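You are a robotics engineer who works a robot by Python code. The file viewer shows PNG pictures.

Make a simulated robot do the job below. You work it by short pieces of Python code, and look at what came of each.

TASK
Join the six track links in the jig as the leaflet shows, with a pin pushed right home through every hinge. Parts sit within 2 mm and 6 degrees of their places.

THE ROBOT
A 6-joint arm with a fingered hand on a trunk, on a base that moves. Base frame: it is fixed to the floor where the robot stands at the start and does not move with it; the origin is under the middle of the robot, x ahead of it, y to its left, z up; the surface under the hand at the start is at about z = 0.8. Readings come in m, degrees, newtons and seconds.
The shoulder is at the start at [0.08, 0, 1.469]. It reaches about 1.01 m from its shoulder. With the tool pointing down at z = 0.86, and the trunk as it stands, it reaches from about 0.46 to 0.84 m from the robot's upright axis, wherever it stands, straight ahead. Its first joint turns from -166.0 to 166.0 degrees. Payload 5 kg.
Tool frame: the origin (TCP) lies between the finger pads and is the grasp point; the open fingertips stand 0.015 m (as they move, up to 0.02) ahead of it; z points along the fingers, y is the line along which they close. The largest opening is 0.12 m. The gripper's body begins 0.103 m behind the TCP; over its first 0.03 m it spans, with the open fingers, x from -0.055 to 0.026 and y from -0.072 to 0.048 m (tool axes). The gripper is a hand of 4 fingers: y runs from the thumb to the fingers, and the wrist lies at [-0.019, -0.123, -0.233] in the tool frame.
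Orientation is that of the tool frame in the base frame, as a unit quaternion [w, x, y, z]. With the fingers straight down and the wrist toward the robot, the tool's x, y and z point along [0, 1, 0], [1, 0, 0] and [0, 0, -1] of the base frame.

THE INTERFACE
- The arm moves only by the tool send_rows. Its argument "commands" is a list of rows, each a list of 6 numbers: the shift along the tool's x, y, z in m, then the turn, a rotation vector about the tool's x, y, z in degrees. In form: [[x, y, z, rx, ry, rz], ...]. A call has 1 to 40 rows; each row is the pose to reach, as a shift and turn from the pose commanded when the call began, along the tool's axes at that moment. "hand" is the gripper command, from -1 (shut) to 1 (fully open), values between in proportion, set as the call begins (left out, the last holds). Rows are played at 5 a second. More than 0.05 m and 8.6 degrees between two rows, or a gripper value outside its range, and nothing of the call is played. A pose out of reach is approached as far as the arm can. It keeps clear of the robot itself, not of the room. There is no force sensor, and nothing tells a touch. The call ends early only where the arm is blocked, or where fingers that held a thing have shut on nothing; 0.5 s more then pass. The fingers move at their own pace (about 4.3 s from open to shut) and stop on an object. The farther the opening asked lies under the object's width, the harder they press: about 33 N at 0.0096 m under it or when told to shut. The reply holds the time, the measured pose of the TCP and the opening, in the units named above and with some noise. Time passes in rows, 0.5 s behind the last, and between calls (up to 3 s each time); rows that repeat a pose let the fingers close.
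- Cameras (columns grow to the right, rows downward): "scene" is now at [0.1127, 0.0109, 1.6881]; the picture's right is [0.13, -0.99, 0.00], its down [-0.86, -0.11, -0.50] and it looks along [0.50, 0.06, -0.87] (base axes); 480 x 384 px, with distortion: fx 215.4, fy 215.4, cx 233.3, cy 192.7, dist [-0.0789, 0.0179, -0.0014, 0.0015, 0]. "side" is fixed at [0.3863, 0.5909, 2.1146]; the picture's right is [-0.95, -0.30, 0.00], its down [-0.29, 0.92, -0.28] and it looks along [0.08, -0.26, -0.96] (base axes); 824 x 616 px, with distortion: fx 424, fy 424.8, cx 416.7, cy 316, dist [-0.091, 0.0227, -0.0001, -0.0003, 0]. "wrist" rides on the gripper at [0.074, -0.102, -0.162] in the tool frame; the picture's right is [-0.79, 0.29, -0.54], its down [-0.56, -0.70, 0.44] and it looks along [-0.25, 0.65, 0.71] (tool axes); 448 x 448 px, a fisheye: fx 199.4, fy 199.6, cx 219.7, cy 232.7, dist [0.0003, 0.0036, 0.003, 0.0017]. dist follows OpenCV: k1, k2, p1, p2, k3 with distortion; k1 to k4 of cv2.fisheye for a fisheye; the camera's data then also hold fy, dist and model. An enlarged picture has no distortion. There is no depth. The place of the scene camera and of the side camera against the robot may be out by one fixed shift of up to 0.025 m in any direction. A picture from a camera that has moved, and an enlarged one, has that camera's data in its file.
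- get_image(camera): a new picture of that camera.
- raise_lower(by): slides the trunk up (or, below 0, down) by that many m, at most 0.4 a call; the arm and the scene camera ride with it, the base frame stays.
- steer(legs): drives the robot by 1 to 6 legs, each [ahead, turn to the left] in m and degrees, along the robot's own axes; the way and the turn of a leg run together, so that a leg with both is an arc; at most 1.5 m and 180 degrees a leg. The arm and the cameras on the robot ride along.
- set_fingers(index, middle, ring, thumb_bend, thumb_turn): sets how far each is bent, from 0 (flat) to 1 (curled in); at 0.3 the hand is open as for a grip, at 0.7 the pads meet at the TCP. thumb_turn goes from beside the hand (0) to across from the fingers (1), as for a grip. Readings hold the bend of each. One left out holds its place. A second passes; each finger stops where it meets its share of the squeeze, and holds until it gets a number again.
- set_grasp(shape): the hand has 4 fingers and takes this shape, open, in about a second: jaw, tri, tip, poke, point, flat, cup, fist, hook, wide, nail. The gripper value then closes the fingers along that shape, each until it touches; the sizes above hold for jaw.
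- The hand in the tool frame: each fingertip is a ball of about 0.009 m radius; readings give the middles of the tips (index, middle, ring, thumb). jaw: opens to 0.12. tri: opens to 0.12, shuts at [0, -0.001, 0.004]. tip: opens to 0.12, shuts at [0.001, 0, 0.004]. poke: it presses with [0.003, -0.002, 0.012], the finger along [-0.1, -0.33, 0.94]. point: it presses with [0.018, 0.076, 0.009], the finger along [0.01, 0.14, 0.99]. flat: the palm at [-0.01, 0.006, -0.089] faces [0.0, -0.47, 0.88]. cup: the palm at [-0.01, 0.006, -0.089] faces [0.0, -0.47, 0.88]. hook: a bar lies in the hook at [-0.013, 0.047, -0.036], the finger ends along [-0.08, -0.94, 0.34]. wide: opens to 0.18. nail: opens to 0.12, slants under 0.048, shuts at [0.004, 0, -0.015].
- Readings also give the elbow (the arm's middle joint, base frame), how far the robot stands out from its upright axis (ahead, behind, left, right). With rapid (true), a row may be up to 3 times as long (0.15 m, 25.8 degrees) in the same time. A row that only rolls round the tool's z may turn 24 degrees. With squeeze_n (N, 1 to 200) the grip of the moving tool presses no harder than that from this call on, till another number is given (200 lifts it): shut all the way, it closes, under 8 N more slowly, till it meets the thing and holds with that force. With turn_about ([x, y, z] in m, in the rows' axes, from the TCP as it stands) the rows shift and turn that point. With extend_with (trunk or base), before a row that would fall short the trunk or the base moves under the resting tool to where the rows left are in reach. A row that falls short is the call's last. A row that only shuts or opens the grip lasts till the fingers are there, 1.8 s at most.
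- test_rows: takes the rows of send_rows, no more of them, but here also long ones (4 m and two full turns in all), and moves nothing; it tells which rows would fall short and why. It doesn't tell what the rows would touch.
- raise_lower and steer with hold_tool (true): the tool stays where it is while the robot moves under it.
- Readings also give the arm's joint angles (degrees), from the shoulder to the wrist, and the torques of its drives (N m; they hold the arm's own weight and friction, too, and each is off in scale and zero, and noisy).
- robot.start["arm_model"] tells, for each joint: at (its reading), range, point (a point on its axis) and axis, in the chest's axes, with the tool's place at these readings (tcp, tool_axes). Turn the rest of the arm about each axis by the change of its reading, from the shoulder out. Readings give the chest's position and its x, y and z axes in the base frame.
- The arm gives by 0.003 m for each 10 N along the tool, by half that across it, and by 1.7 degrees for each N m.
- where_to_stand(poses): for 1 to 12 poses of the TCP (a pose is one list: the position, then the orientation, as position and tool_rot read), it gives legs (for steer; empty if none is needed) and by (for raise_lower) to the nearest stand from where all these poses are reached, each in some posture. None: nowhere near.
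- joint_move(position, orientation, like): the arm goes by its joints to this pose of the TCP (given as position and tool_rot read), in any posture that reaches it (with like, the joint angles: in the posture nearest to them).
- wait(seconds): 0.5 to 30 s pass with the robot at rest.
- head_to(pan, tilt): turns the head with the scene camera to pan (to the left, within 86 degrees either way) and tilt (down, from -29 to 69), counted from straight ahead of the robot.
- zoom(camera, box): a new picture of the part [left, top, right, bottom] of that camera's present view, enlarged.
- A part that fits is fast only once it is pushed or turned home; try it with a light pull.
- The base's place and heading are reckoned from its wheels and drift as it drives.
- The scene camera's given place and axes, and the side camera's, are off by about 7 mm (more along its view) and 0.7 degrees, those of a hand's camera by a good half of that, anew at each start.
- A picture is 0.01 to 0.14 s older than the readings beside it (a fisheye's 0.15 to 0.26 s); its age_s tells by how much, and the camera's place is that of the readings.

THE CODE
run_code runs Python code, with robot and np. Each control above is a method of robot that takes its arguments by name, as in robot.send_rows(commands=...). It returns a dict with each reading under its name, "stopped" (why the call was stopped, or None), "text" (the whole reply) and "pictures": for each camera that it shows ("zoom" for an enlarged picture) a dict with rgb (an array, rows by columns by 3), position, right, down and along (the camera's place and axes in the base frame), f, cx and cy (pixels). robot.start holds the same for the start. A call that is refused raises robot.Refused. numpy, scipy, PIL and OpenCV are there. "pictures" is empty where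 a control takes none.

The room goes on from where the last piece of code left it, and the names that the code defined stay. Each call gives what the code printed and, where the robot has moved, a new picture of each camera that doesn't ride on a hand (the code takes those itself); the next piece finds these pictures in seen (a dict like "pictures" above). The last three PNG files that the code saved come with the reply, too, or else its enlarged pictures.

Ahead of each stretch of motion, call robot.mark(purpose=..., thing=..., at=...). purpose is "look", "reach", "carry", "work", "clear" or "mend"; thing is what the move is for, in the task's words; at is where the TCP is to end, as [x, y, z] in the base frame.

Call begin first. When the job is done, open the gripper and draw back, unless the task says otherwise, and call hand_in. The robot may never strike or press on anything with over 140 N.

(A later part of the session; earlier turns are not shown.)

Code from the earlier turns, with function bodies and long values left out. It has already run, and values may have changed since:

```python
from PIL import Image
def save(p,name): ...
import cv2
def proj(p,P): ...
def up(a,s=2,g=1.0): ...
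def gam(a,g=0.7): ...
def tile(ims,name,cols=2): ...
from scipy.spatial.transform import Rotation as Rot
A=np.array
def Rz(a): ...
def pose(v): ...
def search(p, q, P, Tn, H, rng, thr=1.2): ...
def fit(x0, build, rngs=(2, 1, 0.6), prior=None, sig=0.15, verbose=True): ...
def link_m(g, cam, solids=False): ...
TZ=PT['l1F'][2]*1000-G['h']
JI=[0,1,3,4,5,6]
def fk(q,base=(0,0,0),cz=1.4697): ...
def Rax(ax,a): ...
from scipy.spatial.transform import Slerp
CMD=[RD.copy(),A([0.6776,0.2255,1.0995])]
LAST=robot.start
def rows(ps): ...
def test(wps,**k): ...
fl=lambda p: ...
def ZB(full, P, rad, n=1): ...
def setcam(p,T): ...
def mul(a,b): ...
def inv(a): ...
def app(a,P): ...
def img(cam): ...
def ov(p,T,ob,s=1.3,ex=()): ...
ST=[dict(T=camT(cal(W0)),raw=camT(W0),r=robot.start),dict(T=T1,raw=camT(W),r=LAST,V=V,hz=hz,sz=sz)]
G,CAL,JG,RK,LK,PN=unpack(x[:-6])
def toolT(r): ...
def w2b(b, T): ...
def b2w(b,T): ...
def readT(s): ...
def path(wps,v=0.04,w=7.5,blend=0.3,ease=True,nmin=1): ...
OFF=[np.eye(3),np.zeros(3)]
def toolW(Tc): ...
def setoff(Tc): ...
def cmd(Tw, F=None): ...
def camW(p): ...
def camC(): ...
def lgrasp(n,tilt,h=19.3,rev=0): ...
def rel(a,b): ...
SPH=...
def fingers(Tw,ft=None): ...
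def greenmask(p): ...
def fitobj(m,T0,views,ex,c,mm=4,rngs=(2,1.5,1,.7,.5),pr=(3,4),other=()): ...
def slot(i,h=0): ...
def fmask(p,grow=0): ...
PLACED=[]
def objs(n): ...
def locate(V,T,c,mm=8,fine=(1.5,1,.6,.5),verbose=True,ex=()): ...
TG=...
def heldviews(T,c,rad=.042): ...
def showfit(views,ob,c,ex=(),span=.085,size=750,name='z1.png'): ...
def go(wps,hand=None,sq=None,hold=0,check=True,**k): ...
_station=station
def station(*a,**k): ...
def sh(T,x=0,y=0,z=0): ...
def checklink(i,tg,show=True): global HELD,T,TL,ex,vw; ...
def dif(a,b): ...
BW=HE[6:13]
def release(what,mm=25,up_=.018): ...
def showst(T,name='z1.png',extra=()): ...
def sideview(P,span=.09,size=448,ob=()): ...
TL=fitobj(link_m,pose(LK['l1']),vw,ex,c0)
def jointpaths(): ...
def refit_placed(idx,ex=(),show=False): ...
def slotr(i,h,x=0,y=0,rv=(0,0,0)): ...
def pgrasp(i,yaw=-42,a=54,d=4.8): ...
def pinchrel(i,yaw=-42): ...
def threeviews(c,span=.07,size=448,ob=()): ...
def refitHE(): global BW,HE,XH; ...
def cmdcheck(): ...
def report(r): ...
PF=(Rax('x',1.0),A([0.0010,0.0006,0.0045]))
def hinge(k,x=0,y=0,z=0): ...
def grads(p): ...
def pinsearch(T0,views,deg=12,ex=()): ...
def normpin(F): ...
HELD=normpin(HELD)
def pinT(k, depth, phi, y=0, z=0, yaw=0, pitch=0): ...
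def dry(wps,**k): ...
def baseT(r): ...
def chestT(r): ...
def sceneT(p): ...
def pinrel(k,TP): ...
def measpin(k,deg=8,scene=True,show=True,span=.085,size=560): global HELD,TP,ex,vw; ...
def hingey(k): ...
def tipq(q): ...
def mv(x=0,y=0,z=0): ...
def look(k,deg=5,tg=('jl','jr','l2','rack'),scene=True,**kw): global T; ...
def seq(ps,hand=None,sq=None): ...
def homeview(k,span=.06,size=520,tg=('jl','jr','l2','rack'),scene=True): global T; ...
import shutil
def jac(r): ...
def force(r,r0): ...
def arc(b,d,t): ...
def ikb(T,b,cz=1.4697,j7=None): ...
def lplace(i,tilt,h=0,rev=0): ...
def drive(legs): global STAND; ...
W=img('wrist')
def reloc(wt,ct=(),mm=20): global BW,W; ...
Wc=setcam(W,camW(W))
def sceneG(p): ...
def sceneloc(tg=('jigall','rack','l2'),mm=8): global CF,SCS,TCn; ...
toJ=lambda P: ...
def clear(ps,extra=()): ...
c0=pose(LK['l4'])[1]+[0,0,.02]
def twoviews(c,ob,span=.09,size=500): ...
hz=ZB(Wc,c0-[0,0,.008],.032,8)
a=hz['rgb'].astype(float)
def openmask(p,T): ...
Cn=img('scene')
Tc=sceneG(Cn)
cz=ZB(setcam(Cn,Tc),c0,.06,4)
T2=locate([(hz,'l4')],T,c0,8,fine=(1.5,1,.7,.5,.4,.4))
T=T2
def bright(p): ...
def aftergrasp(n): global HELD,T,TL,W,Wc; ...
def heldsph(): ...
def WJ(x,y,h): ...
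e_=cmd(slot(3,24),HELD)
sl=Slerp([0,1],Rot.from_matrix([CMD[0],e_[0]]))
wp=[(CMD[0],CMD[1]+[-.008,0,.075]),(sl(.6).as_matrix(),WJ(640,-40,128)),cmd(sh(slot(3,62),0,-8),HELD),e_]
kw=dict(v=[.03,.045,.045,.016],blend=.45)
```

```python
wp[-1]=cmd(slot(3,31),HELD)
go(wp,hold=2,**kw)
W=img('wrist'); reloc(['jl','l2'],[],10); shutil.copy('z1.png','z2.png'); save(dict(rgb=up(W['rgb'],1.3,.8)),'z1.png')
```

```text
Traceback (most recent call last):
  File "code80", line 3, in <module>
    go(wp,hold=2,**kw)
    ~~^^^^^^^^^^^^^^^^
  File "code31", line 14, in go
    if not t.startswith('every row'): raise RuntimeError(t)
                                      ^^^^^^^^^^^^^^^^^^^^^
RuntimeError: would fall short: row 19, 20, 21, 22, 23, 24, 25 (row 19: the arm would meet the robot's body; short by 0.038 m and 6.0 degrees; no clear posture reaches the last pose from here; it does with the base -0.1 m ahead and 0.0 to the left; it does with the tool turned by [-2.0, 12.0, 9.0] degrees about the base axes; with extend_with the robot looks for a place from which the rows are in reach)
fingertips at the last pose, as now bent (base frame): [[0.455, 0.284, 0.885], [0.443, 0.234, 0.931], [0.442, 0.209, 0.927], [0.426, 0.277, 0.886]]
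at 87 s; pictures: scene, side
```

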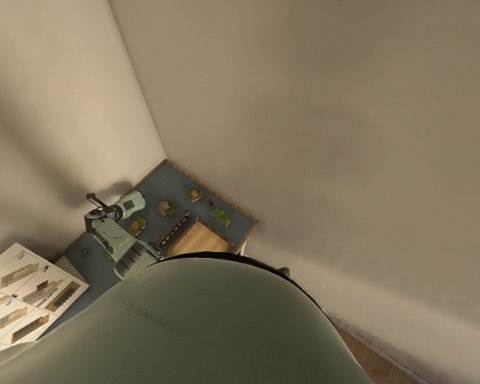

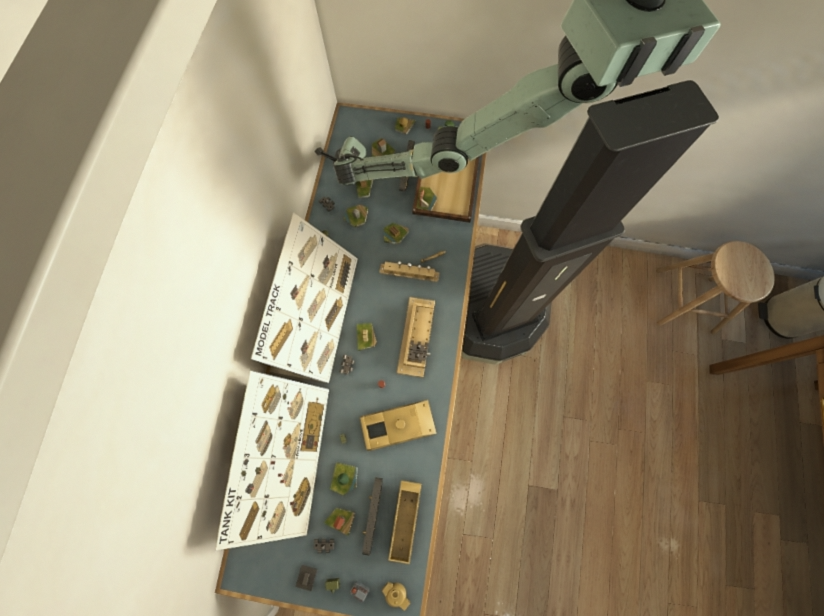

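```python
bn=A(LAST['robot x, y, heading']); 
def tposes(Ts): return robot.test_rows(commands=rows(Ts))['text'].split('\nfingertips')[0][:130]
for j1 in (-105,-110,-115,-120):
    Ts=[wp[0],wp[1],fk(A([j1,-12,0,112,-28,-55,85.]),bn)[:2]]; print(j1,tposes(Ts))
for h in (-38,-30,-22):
    b=A([bn[0],bn[1],h])
    for cz in (1.47,1.55):
        print(h,cz,[(n,ikb(Tt,b,cz)[0][JI].round(0).astype(int).tolist(),round(ikb(Tt,b,cz)[1])) for n,Tt in (('s3',cmd(slot(3,0),HELD)),('l5',lgrasp('l5',-3,rev=180)),('s4',lplace(4,-3,0,180)),('s4up',lplace(4,-3,32,180)))])
Image.new('RGB',(8,8)).save('z1.png')
```

```text
-105 every row is in reach
-110 every row is in reach
-115 every row is in reach
-120 every row is in reach
-38 1.47 [('s3', [-117, -8, 100, -33, -52, 93], 0), ('l5', [-55, 22, 65, -28, -60, 54], 0), ('s4', [-98, 33, 52, 29, -111, -124], 0), ('s4up', [-98, 33, 57, 30, -115, -121], 6)]
-38 1.55 [('s3', [-117, -6, 84, -40, -41, 104], 0), ('l5', [-55, 28, 42, -35, -45, 66], 0), ('s4', [-98, 47, 12, 27, -87, -137], 1), ('s4up', [-98, 37, 37, 27, -101, -130], 0)]
-30 1.47 [('s3', [-109, -9, 101, -33, -52, 94], 0), ('l5', [-46, 21, 67, -27, -60, 53], 0), ('s4', [-90, 31, 56, 29, -112, -123], 0), ('s4up', [-90, 32, 59, 30, -115, -121], 13)]
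-30 1.55 [('s3', [-109, -7, 85, -41, -41, 105], 0), ('l5', [-46, 26, 45, -34, -45, 64], 0), ('s4', [-90, 39, 28, 27, -94, -133], 0), ('s4up', [-90, 34, 43, 28, -103, -128], 0)]
-22 1.47 [('s3', [-102, -11, 102, -34, -53, 95], 0), ('l5', [-37, 20, 69, -27, -60, 52], 0), ('s4', [-82, 29, 60, 29, -114, -122], 0), ('s4up', [-82, 30, 61, 31, -115, -120], 19)]
-22 1.55 [('s3', [-102, -8, 86, -41, -42, 106], 0), ('l5', [-37, 24, 48, -33, -46, 62], 0), ('s4', [-82, 35, 36, 27, -98, -131], 0), ('s4up', [-82, 31, 48, 28, -105, -127], 0)]
at 87 s; pictures: scene, side, z1.png
```

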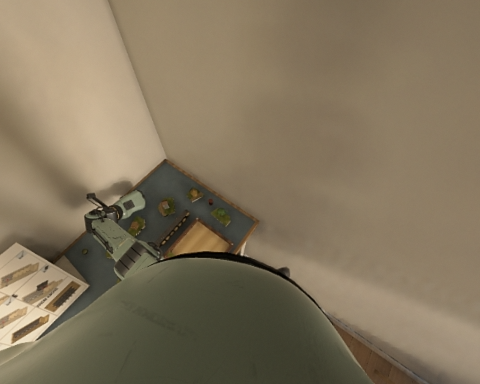

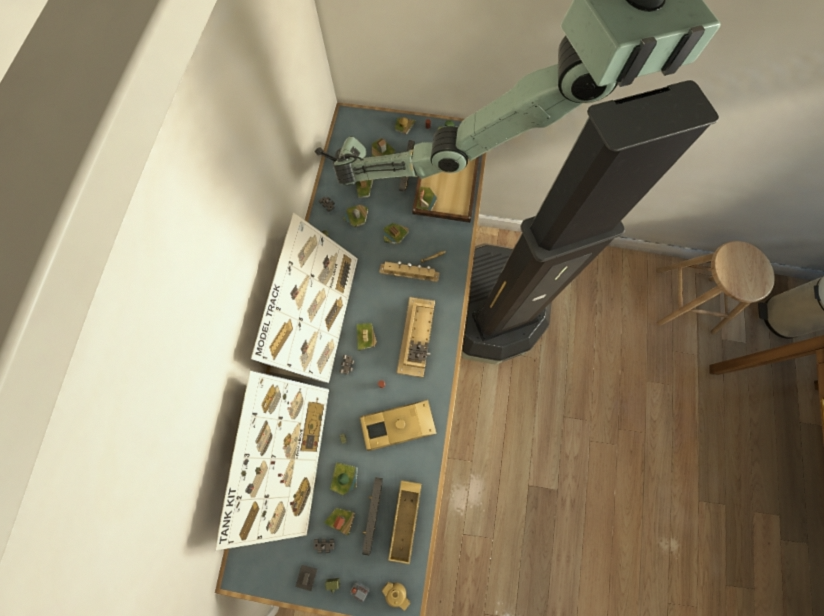

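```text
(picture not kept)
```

```python
def about(b,a): R=Rz(a); c=A([b[0],b[1],0]); return R,c-R@c
tgt=cmd(sh(slot(3,62),0,-8),HELD); e_=mul(about(bn,-16),tgt); sl=Slerp([0,1],Rot.from_matrix([CMD[0],e_[0]]))
wp=[(CMD[0],CMD[1]+[-.008,0,.075]),(sl(.65).as_matrix(),WJ(680,-70,125)),e_]; kw=dict(v=[.03,.045,.045],blend=.45)
assert dry(wp,**kw)<1; clear(path(wp,**kw)[1:]+[mul(about(bn,a),e_) for a in range(0,19,2)],heldsph())
robot.mark(purpose='carry',thing='third track link to the jig',at=fl(cmd(slot(3),HELD)[1]))
go(wp,**kw); drive([[0,16]])
W=img('wrist'); reloc(['jl','l2'],[],10); shutil.copy('z1.png','z2.png'); save(dict(rgb=up(W['rgb'],1.2,.8)),'z1.png')
```

```text
n 18 min [-114.  -10.   41.  -53.  -79.   86.] max [-63.  32. 112. -29. -61. 144.] end [-114.   -9.  111.  -29.  -61.   86.] err 0.0
{'wall': (33, 16), 'table': (34, 19), 'horn2': (33, 24)}
t 90.6 stop None pos [0.5517, 0.1881, 0.9202] d [-0.9 -1.9  2.8] [0.   0.16 0.03] gap 0.0096 tips [0.0015, 0.0126, 0.0051] [0.0008, -0.0123, 0.0038] q [-114.6, -9.2, 0.0, 111.9, -28.8, -61.6, 86.5] cz 1.4699
t 92.3 stop None pos [0.4454, 0.2671, 0.9192] d [-0.6 -1.9  1.8] [ 0.13  0.27 -0.02] gap 0.0101 tips [0.0029, 0.0121, 0.0057] [0.0004, -0.0122, 0.0024] q [-114.5, -9.1, 0.0, 111.7, -28.7, -61.4, 86.5] cz 1.4699
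[0.2142, -0.1573, -36.3] 15.71356324320816 [-0.5479 -0.3159  1.9423]
drift [-0.19  5.46  0.16] cost 0.18
[-6.37  2.21 -6.14  0.12  0.04  0.77  0.7 ]
at 92 s; pictures: scene, side, z2.png, z1.png
```

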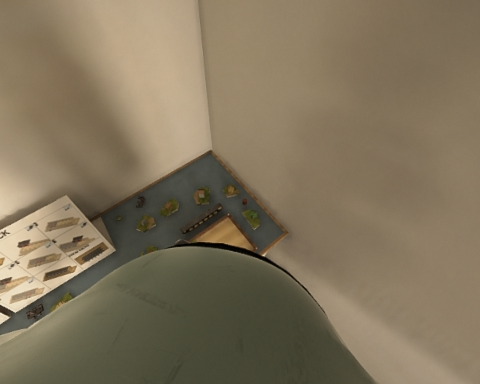

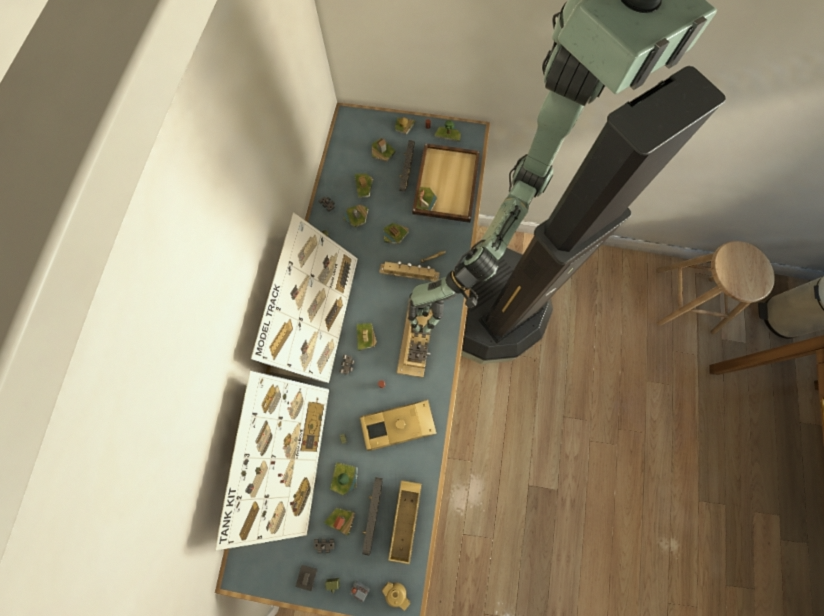

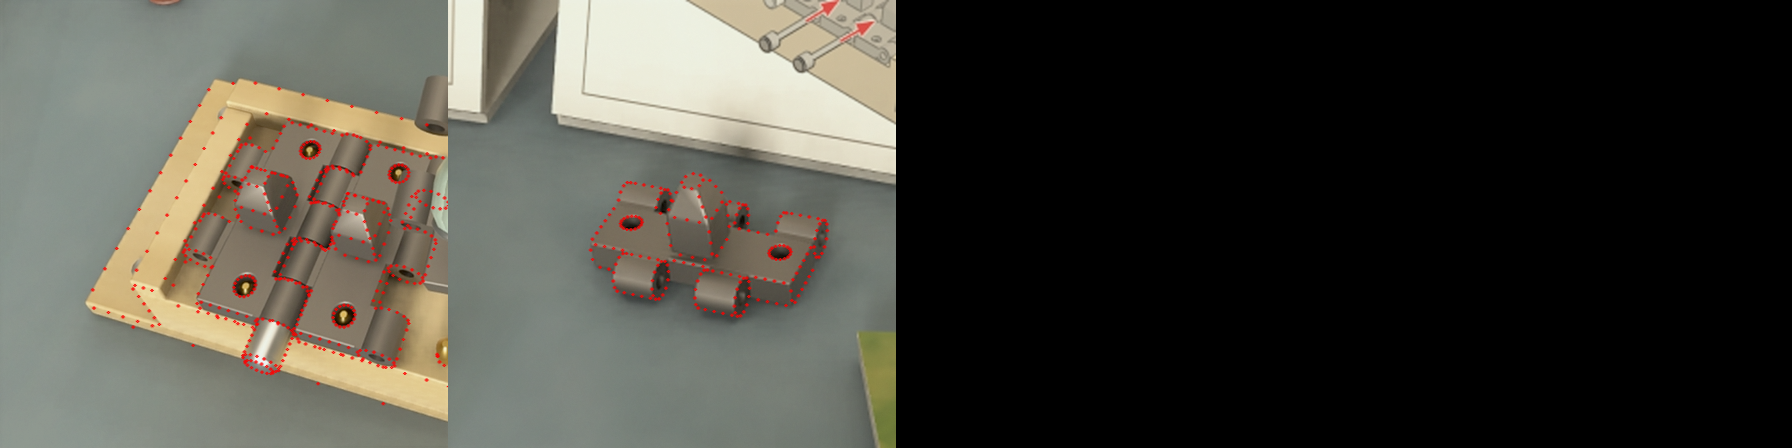

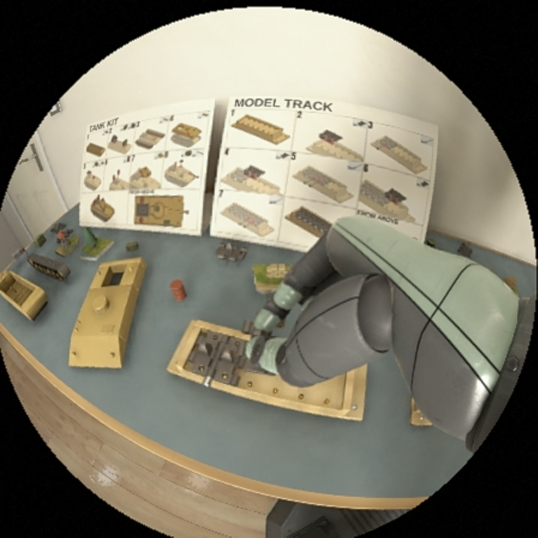

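```python
_station.__defaults__=(6,(),True)
checklink(3,['jl','jr','l2'],show=False)
e=rel(slot(3),TL); assert abs(e[3:]).max()<10
go([cmd(slotr(3,30,-.2),HELD),cmd(slotr(3,14,-.2),HELD)],v=[.015,.007],w=3,hold=2)
checklink(3,['jl','jr','l2'])
```

```text
fit n [[86, 190, 158, 32], [58, 0, 0, 0], [217]] rms 0.108
vs reading [ 0.01 -0.52 -0.46 -0.03  0.01 -0.02] sd [0.04 0.05 0.12 0.05 0.03 0.01]
OFF [-2.27 -1.65 -0.05] [-0.05  0.26  0.03]
fit n [[77], [113]] rms 0.125
link in slot [-0.11 -8.85 62.64 -1.04 -0.72  1.77] [0.42 0.36 0.18 0.39 0.47 0.2 ] slip [ 1.49  0.1  -1.07 -1.03 -0.98  1.88]
t 94.2 stop None pos [0.4425, 0.2768, 0.8691] d [-1.5 -0.6 -1.1] [-0.08  0.2   0.13] gap 0.0101 tips [0.0029, 0.0121, 0.0057] [0.0004, -0.0122, 0.0024] q [-115.6, -8.2, 0.0, 102.3, -32.4, -55.0, 94.9] cz 1.4699
fit n [[82, 179, 154, 36], [4, 0, 0, 0], [214]] rms 0.106
vs reading [-0.61  0.61 -1.42  0.08  0.02  0.02] sd [0.07 0.09 0.21 0.06 0.04 0.02]
OFF [-1.81 -2.04 -1.33] [-0.08  0.31  0.08]
fit n [[105], [118]] rms 0.121
link in slot [ 1.35 -0.56 10.83 -1.67 -9.3   1.89] [0.05 0.05 0.13 0.32 0.3  0.15] slip [ 1.17 -0.14 -1.73 -1.65 -9.36  1.83]
at 94 s; pictures: scene, side, z1.png
```

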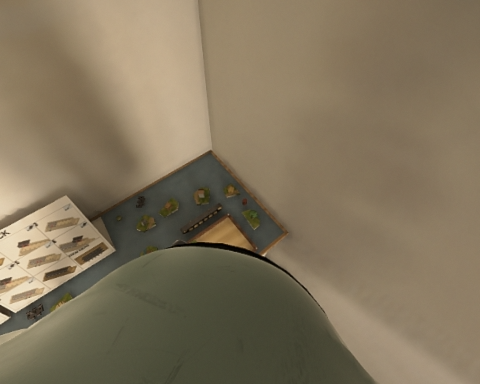

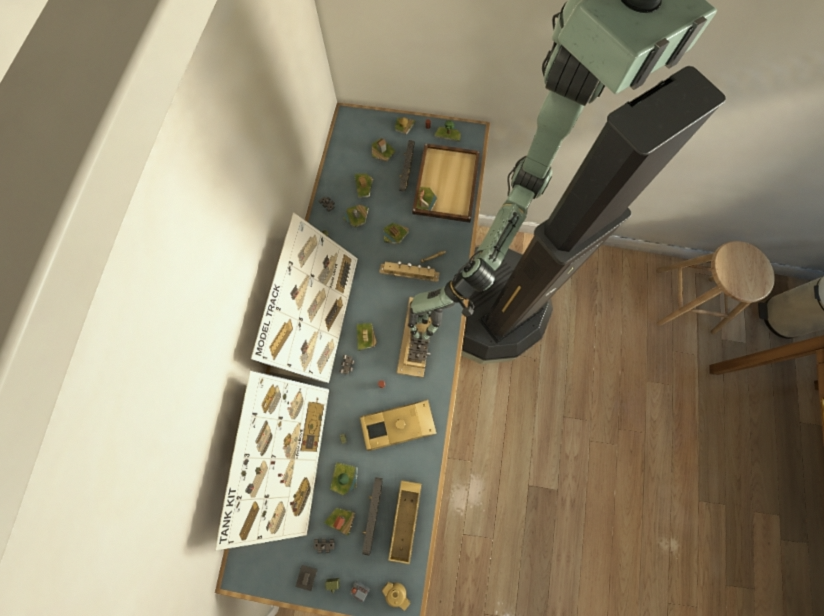

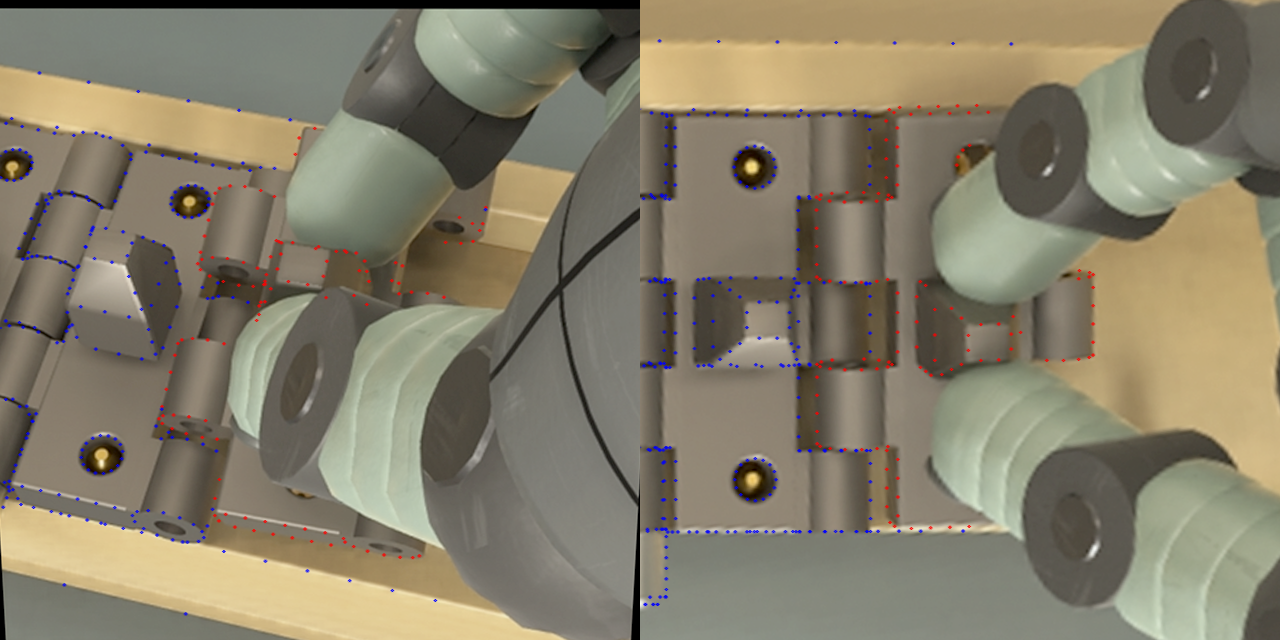

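```python
go([cmd(slotr(3,13.5,-.2),HELD)],v=.004,w=3,hold=2)
checklink(3,['jl','jm','l2'])
```

```text
t 95.9 stop None pos [0.4453, 0.2766, 0.8733] d [-1.  -1.1  0.2] [ 0.04  0.12 -0.01] gap 0.0101 tips [0.0029, 0.0121, 0.0057] [0.0004, -0.0122, 0.0024] q [-111.0, -7.0, 0.0, 104.3, -20.6, -58.7, 90.4] cz 1.4699
fit n [[89, 188, 146, 36], [20, 38, 129, 3], [212]] rms 0.1
vs reading [-2.18  0.84 -0.78  0.02  0.08  0.09] sd [0.04 0.07 0.18 0.06 0.04 0.02]
OFF [-1.25 -2.21 -0.24] [ 0.04  0.24 -0.03]
fit n [[103], [133]] rms 0.105
link in slot [ 0.5  -0.52 14.62 -0.31 -0.7  -0.11] [0.05 0.05 0.16 0.29 0.29 0.13] slip [ 0.11 -0.35  0.21 -0.41 -0.61 -0.01]
at 96 s; pictures: scene, side, z1.png
```

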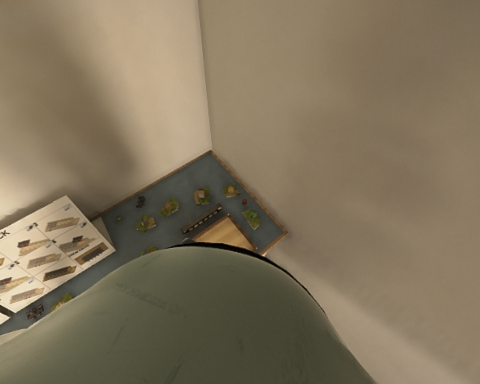

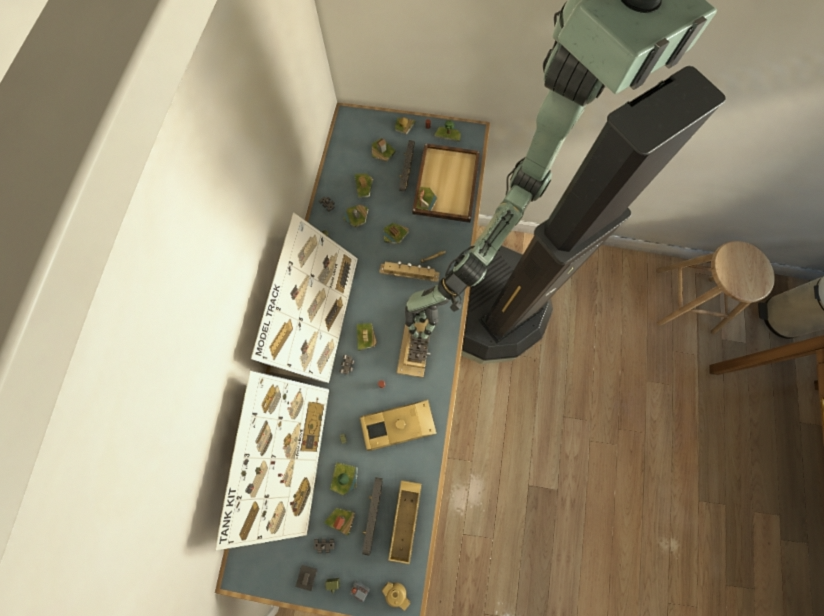

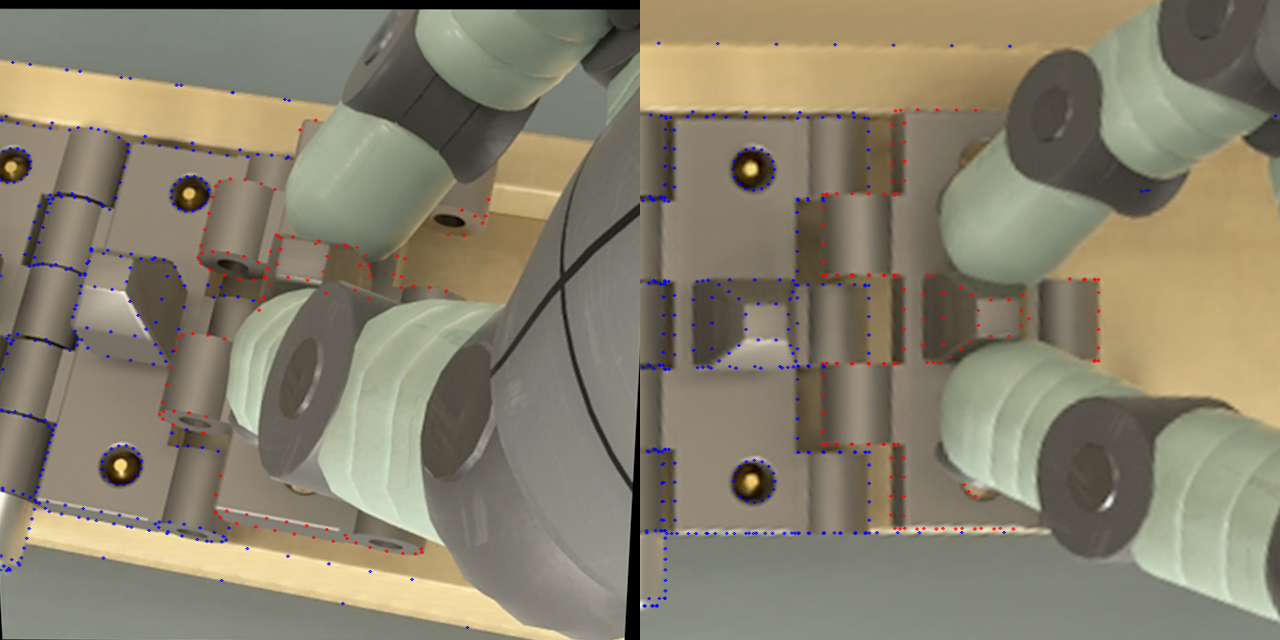

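```python
def seat(i,tg):
    x_=rel(slot(i-1),PLACED[i-2])[0]-.1; e=rel(slot(i),TL); d=A([x_,-.1,0])-e[:3]
    go(([mv(d[0],d[1],d[2]+11.8)] if e[2]>12 else [mv(d[0],d[1],0)])+[mv(d[0],d[1],d[2]+6.3)],v=.003,hold=2)
    checklink(i,tg); e=rel(slot(i),TL)
    if e[2]<7.4 and abs(e[3:5]).max()<2 and abs(e[:2]).max()<1.3:
        d=A([x_,-.1,0])-e[:3]; go([mv(d[0],d[1],d[2]-.6)],v=.004,hold=1); checklink(i,tg)
seat(3,['jl','jm','l2'])
```

```text
t 97.9 stop None pos [0.4444, 0.2768, 0.8637] d [-1.1 -1.2 -1. ] [-0.04  0.04 -0.02] gap 0.0101 tips [0.0029, 0.0121, 0.0057] [0.0004, -0.0122, 0.0024] q [-111.1, -7.0, 0.0, 102.8, -21.1, -57.4, 91.2] cz 1.4699
fit n [[80, 185, 149, 40], [17, 42, 139, 2], [214]] rms 0.102
vs reading [-2.    0.18 -1.97 -0.01 -0.06  0.02] sd [0.04 0.07 0.17 0.06 0.03 0.02]
OFF [-1.43 -2.2  -0.6 ] [-0.05  0.14  0.01]
fit n [[99], [128]] rms 0.124
link in slot [-0.4   0.08  5.79 -0.31 -0.36 -0.07] [0.05 0.06 0.16 0.33 0.3  0.14] slip [-0.08  0.21 -0.21  0.1   0.43  0.  ]
t 98.9 stop None pos [0.4456, 0.2772, 0.8611] d [-0.2 -0.7  2.7] [0.15 0.02 0.04] gap 0.0107 tips [0.0029, 0.0122, 0.0033] [0.0008, -0.0121, 0.0026] q [-111.0, -7.0, 0.0, 102.1, -21.2, -56.6, 91.4] cz 1.4699
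fit n [[80, 170, 127, 41], [21, 43, 125, 5], [214]] rms 0.132
vs reading [-1.63 -0.64 -0.46 -0.14  0.23  0.03] sd [0.04 0.08 0.2  0.07 0.04 0.02]
OFF [-1.2  -2.28  1.53] [ 0.24 -0.   -0.03]
fit n [[109], [122]] rms 0.112
link in slot [ 0.16  0.33  2.47  2.35 -2.32 -0.07] [0.06 0.06 0.15 0.31 0.27 0.13] slip [ 0.04  0.45  0.87  2.41 -1.77  0.03]
at 99 s; pictures: scene, side, z1.png
```

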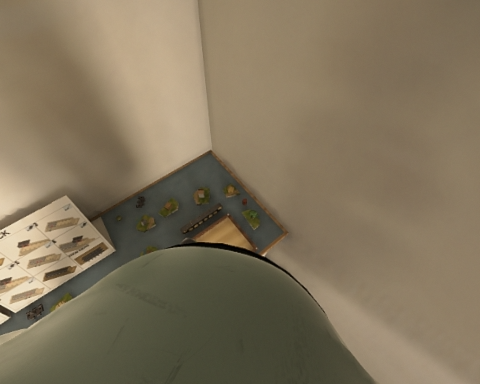

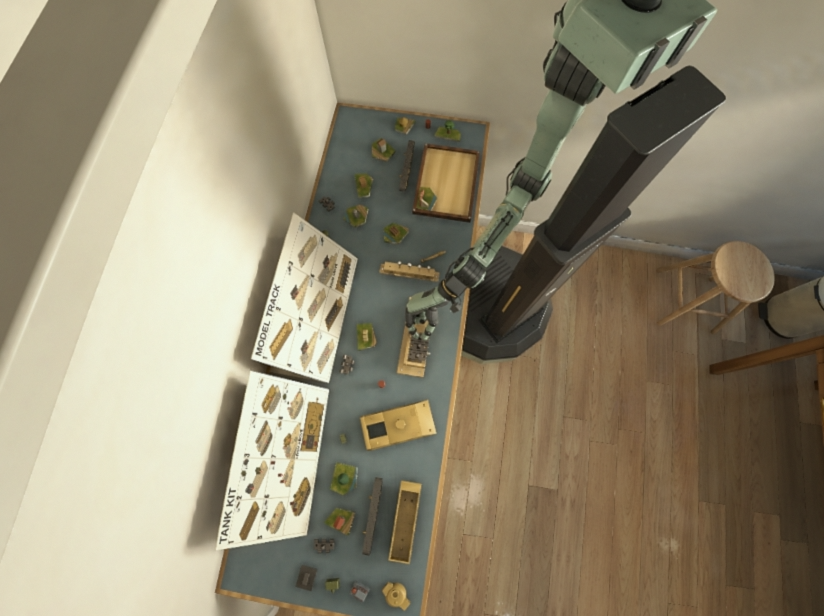

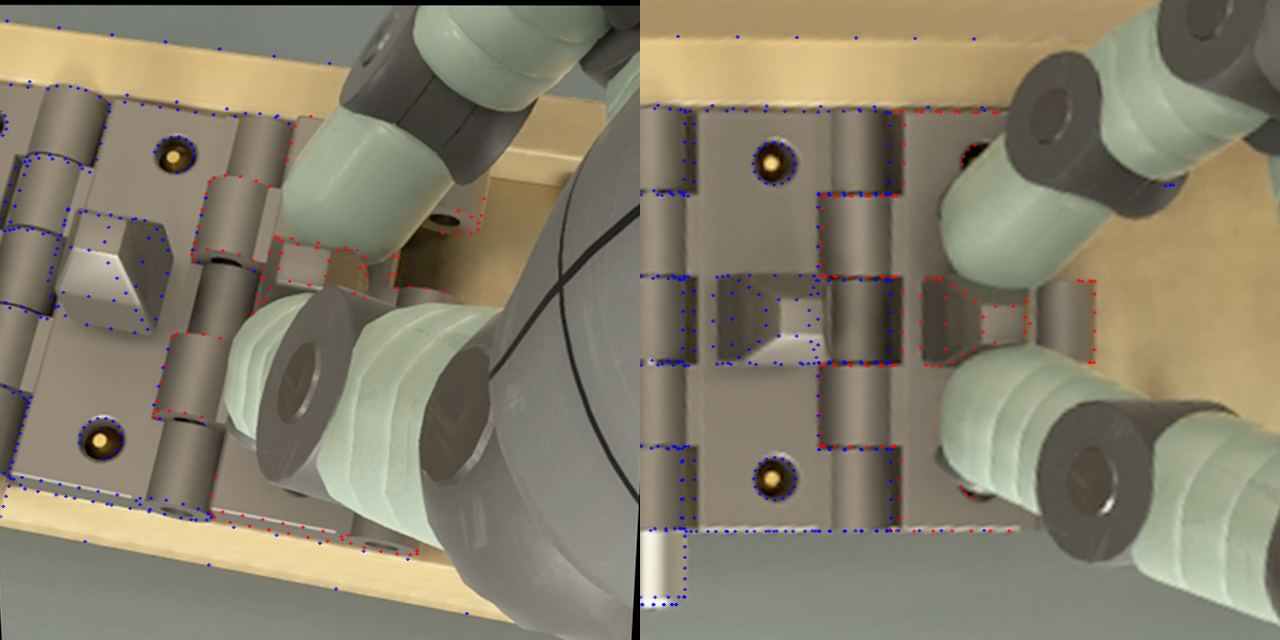

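```python
seq([mv(-.3,-.6,.8),mv(-.5,-1.0,.3),mv(-.5,-1.0,0),mv(-.5,-1.0,0),mv(-.5,-1.0,0)])
checklink(3,['jl','jm','l2'])
```

```text
t 100.0 stop None pos [0.4456, 0.2768, 0.8588] d [ 0.1 -0.   0.4] [-0.01  0.18  0.1 ] gap 0.0094 tips [0.0037, 0.0124, 0.0035] [0.0003, -0.0134, 0.0042] q [-111.0, -7.2, 0.0, 102.0, -21.2, -56.5, 91.5] cz 1.4699
fit n [[78, 180, 160, 34], [17, 38, 150, 3], [213]] rms 0.107
vs reading [-0.9   0.4  -2.07  0.02  0.18 -0.06] sd [0.04 0.07 0.17 0.06 0.04 0.02]
OFF [-1.11 -2.09 -0.04] [ 0.11  0.19 -0.  ]
fit n [[108], [125]] rms 0.106
link in slot [-0.23 -0.09  0.39  1.43 -1.4  -0.25] [0.07 0.07 0.15 0.32 0.27 0.12] slip [ 0.06  0.41 -0.52 -0.83  0.7  -0.2 ]
at 100 s; pictures: scene, side, z1.png
```

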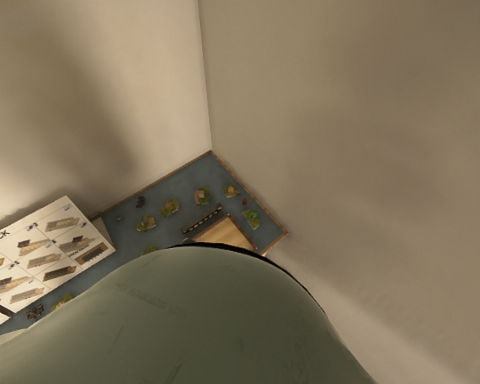

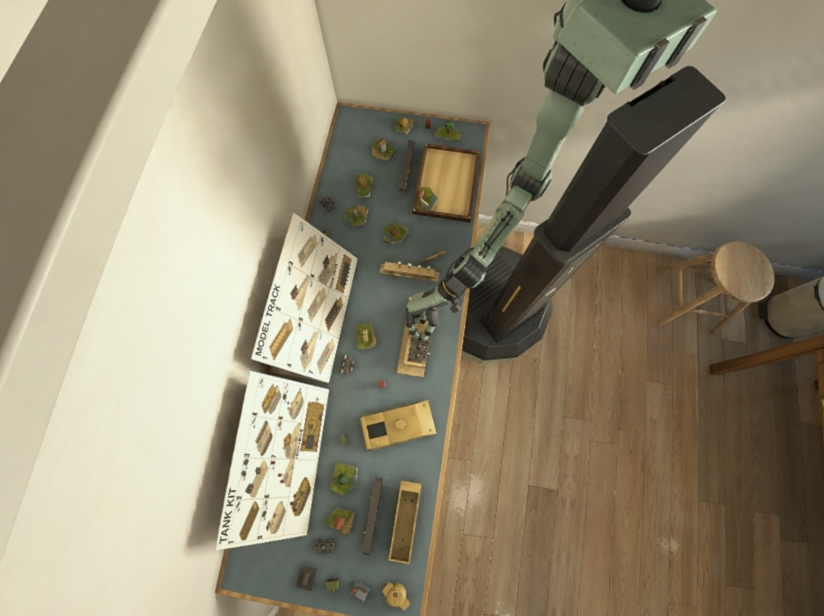

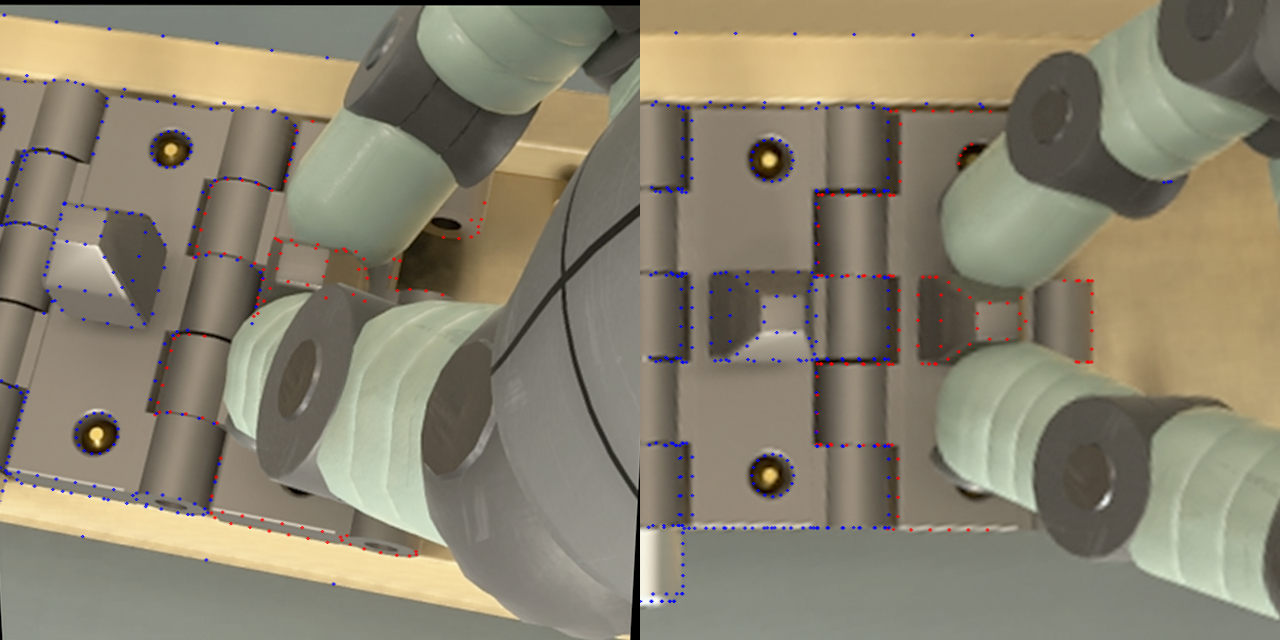

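```python
PLACED.append(slot(3)); release('third track link',mm=25,up_=.012)
PF=(Rax('x',3.2),A([0.0012,0.0006,0.0042]))
robot.mark(purpose='reach',thing='fourth track link',at=fl(lgrasp('l5',-3,rev=180)[1]))
def trunk(by):
    r0=LAST; r=robot.raise_lower(by=by); CMD[1]=CMD[1]+[0,0,r['chest position'][2]-r0['chest position'][2]]; report(r); e=cmdcheck().mean(0); CMD[1]=CMD[1]+e; print(e*1000)
trunk(.045)
T=station(['jl','jm','l2'],slot(3,20)[1]); refit_placed([0,1,2],fingers(toolW(T)))
Cn=img('scene'); sceneloc(('l5','l2'),15); print('scene',dif(TCn,sceneG(Cn)))
OFF[1][2]=-.0015
g_=lgrasp('l5',-3,18.7,180); sl=Slerp([0,1],Rot.from_matrix([CMD[0],g_[0]]))
wp=[(sl(.55).as_matrix(),WJ(670,-70,118)),(g_[0],g_[1]+[-.012,0,.065]),(g_[0],g_[1]+[0,0,.013])]; kw=dict(v=[.045,.045,.02],blend=.45)
assert dry(wp,**kw)<1; clear(path(wp,**kw)); clear([g_])
save(sideview(slot(2,5)[1],.11,600,objs('jig')),'z1.png')
```

```text
t 102.3 stop None pos [0.445, 0.2766, 0.8703] d [-0.5 -0.2 -0.1] [ 0.05  0.15 -0.08] gap 0.024 tips [0.0008, 0.0225, 0.0045] [-0.0002, -0.0218, 0.0034] q [-111.2, -7.2, 0.0, 104.0, -20.8, -58.4, 90.8] cz 1.4699
t 103.5 stop None pos [0.4457, 0.2763, 0.9149] d [ 0.2 -0.5  0.2] [ 0.13  0.07 -0.11] gap 0.0229 tips [0.0008, 0.0225, 0.0045] [-0.0002, -0.0218, 0.0034] q [-111.2, -7.1, 0.0, 103.9, -20.9, -58.4, 90.8] cz 1.5142
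[-0.6493 -0.472   0.488 ]
fit n [[85, 188, 108, 0, 38], [16, 44, 100, 17, 10], [216]] rms 0.117
vs reading [-2.04 -0.49 -0.77  0.04  0.1   0.18] sd [0.04 0.08 0.22 0.07 0.04 0.02]
OFF [-1.06 -1.59 -0.31] [ 0.02  0.2  -0.03]
fit n [[131, 244, 234, 201]] rms 0.125
placed [ 0.41 -0.11 -0.12  0.1  -0.02 -0.01 -0.15 -0.19 -0.18 -0.21  0.13]
fit n [[224], [207]] rms 0.111
scene [ 3.47  2.77  1.41 -0.04  0.21  0.03]
n 18 min [-110.  -11.   59.  -33.  -70.   52.] max [-54.  22. 112. -15. -54.  89.] end [-54.  22.  59. -33. -54.  60.] err 0.0
{'wall': (14, 4), 'table': (22, 2)}
{'wall': (14, 4), 'table': (9, 2)}
at 103 s; pictures: scene, side, z1.png
```

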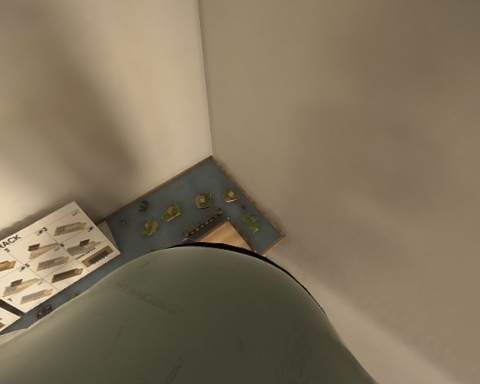

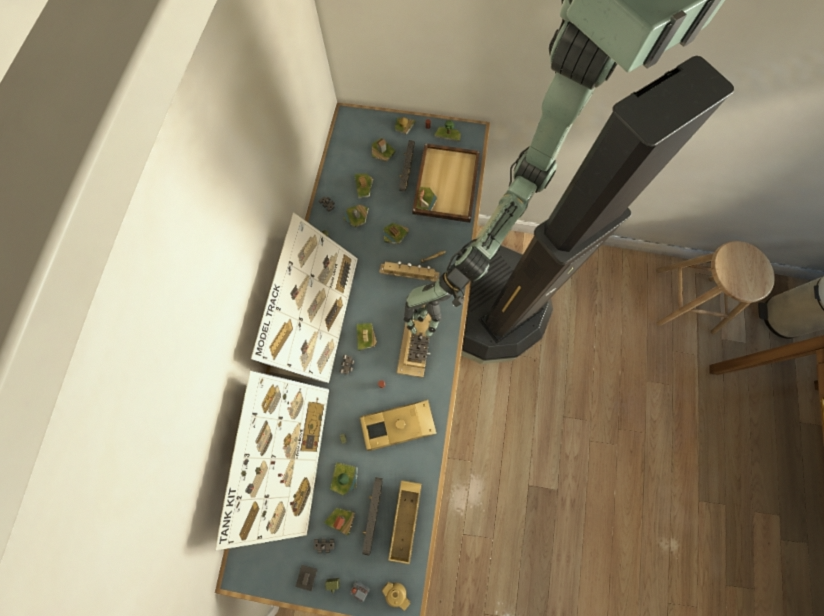

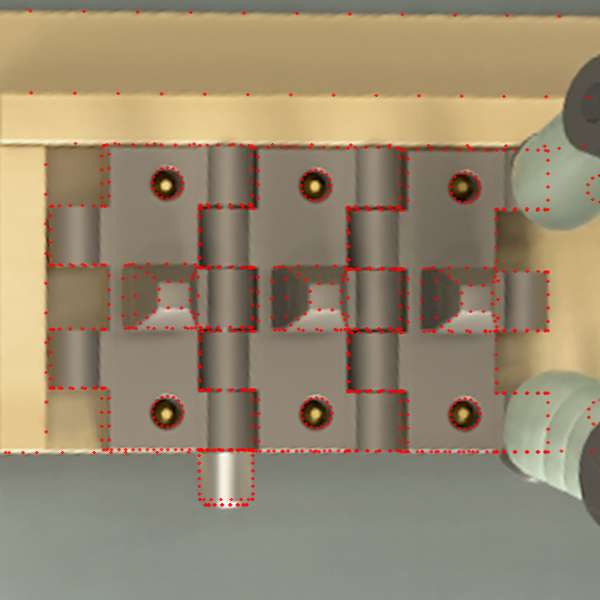

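```python
g_=lgrasp('l5',-5,18.7,180)
wp=[(sl(.55).as_matrix(),WJ(670,-70,118)),(g_[0],g_[1]+[-.012,0,.065]),(g_[0],g_[1]+[-.002,0,.012])]
go(wp,hold=2,**kw)
def linklook(n,extra=(),show=True):
    global W,Wc,T
    W=img('wrist'); T=camC(); c0=pose(LK[n])[1]+[0,0,.02]; hz=bright(ZB(setcam(W,T),c0-[0,0,.008],.038,4)); openmask(hz,T)
    V=[(hz,n)]+[(fmask(ZB(setcam(W,T),*TG[t]()[:2])),TG[t]()[2]) for t in extra]
    T=locate(V,T,c0,9,fine=(1.5,1,.7,.5,.4,.4)); Wc=setcam(W,T); setoff(T); e=rel(pose(LK[n]),mul(toolW(T),PF))[:3]; print('pinch in link',e,fit.sd.round(2))
    if show: tile([gam(W['rgb'],.8),ov(hz,T,objs(n),1),twoviews(c0,objs(n),size=448)[1]],'z1.png',3)
    return e
linklook('l5')
```

```text
t 107.5 stop None pos [0.9037, -0.0835, 0.8311] d [-0.6 -0.6 -3.2] [-0.15  0.37 -0.19] gap 0.0229 tips [0.0008, 0.0225, 0.0045] [-0.0002, -0.0218, 0.0034] q [-53.4, 21.1, 0.0, 59.7, -31.2, -52.1, 60.3] cz 1.5143
fit n [[174]] rms 0.089
OFF [-0.4  -0.32 -5.13] [ 0.06  0.39 -0.09]
pinch in link [ 1.78 -0.5  26.97] [0.14 0.22 0.41 0.22 0.23 0.14]
at 108 s; pictures: scene, side, z1.png
```

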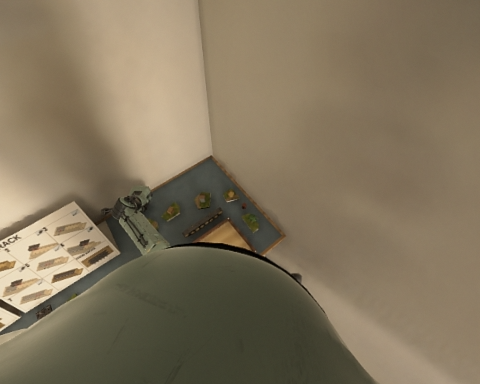

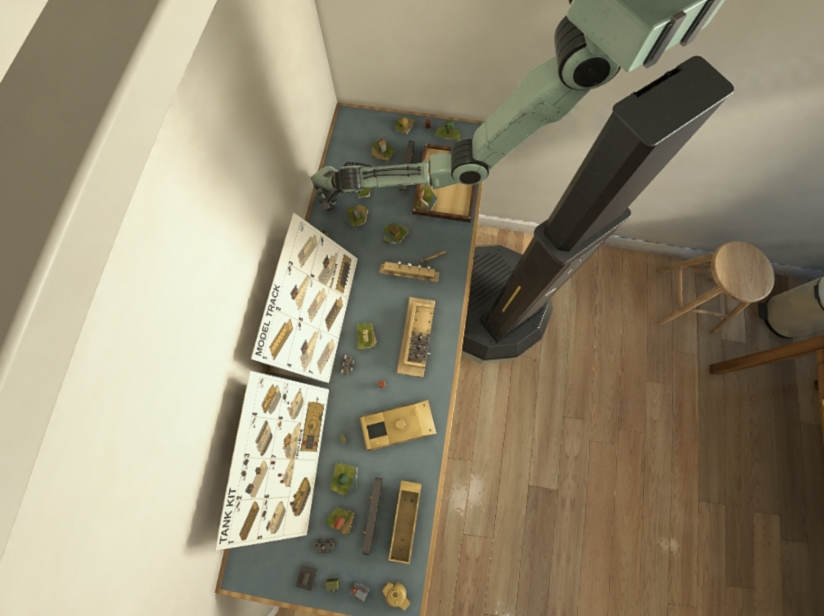

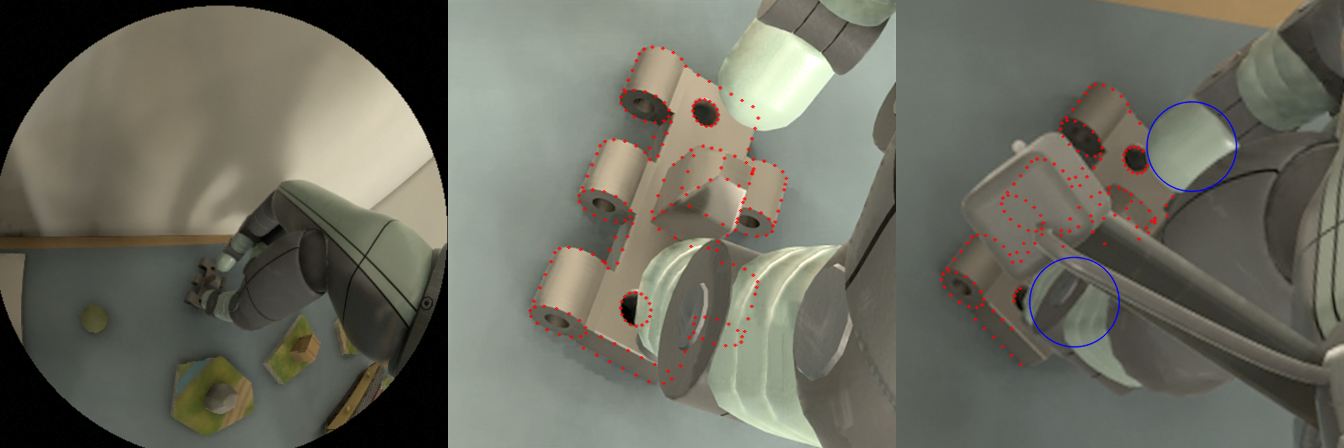

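```python
def tolink(n,e,h=18.8): return CMD[0],CMD[1]+Rz(LK[n][3]+BW[5])@(A([0,0,h])-e)/1000
go([tolink('l5',A([1.78,-.5,26.97]),19.3)],v=.005,hold=2)
e=linklook('l5',show=False)
assert abs(e[0])<2.5 and abs(e[1])<2 and abs(e[2]-19)<2.2
go([tolink('l5',e)],hand=-1,sq=8,hold=4,ease=False)
aftergrasp('l5')
OFF[:]=[Rot.from_rotvec([0,.2,0],degrees=True).as_matrix(),A([-1,-1.5,-3])/1000]
e_=cmd(slot(4,30),HELD); R0=CMD[0]; Rd=Rot.from_matrix(e_[0]@(Rz(217.5)@R0).T).as_rotvec(); Rf=lambda f:Rot.from_rotvec(Rd*f).as_matrix()@Rz(217.5*f)@R0
wp=[(R0,CMD[1]+[-.012,0,.07]),(Rf(.35),WJ(735,-130,112)),(Rf(.65),WJ(650,15,108)),(Rf(.9),WJ(540,140,98)),e_]; kw=dict(v=[.03,.045,.045,.045,.03],blend=.45,w=8.2)
dry(wp,**kw); clear(path(wp,**kw)[1:],heldsph()); test(wp,**kw)
```

```text
t 108.8 stop None pos [0.906, -0.0824, 0.8248] d [ 0.3  1.7 -1.8] [-0.15  0.37 -0.19] gap 0.0229 tips [0.0008, 0.0225, 0.0045] [-0.0002, -0.0218, 0.0034] q [-53.2, 21.5, 0.0, 57.9, -31.8, -50.8, 61.0] cz 1.5143
fit n [[161]] rms 0.084
OFF [-1.38 -0.58 -4.8 ] [ 0.05  0.32 -0.02]
pinch in link [ 0.74  0.69 19.69] [0.15 0.22 0.41 0.23 0.23 0.14]
t 110.3 stop None pos [0.9071, -0.083, 0.8227] d [ 0.4  0.9 -3. ] [ 0.05  0.48 -0.12] gap 0.0067 tips [0.0019, 0.0126, 0.0058] [0.0, -0.0142, 0.0044] q [-53.2, 21.8, 0.0, 57.2, -31.8, -50.5, 61.2] cz 1.5143
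fit n [[132]] rms 0.093
moved [ 0.49  0.71 -0.28  0.25  0.75  0.68] [0.13 0.2  0.38 0.39 0.33 0.2 ]
n 32 min [ -97.    4.   45.  -31. -109. -124.] max [-46.  36.  96.  41. -52.  60.] end [ -97.   36.   45.   29. -109. -124.] err 0.0
{'wall': (20, 4), 'table': (35, 23), 'pin4': (34, 23), 'horn2': (31, 22), 'horn3': (6, 22), 'jig': (23, 20)}
32 would fall short: row 26, 27, 28, 29, 30, 31, 32 (row 26: joint 5 at its end (1 is at the shoulder); short by 0.01 m and 143.0 degrees; another posture of the arm reaches the last pose; with extend_with the robot looks for a place from which the rows are in reach)
at 110 s; pictures: scene, side, z1.png
```

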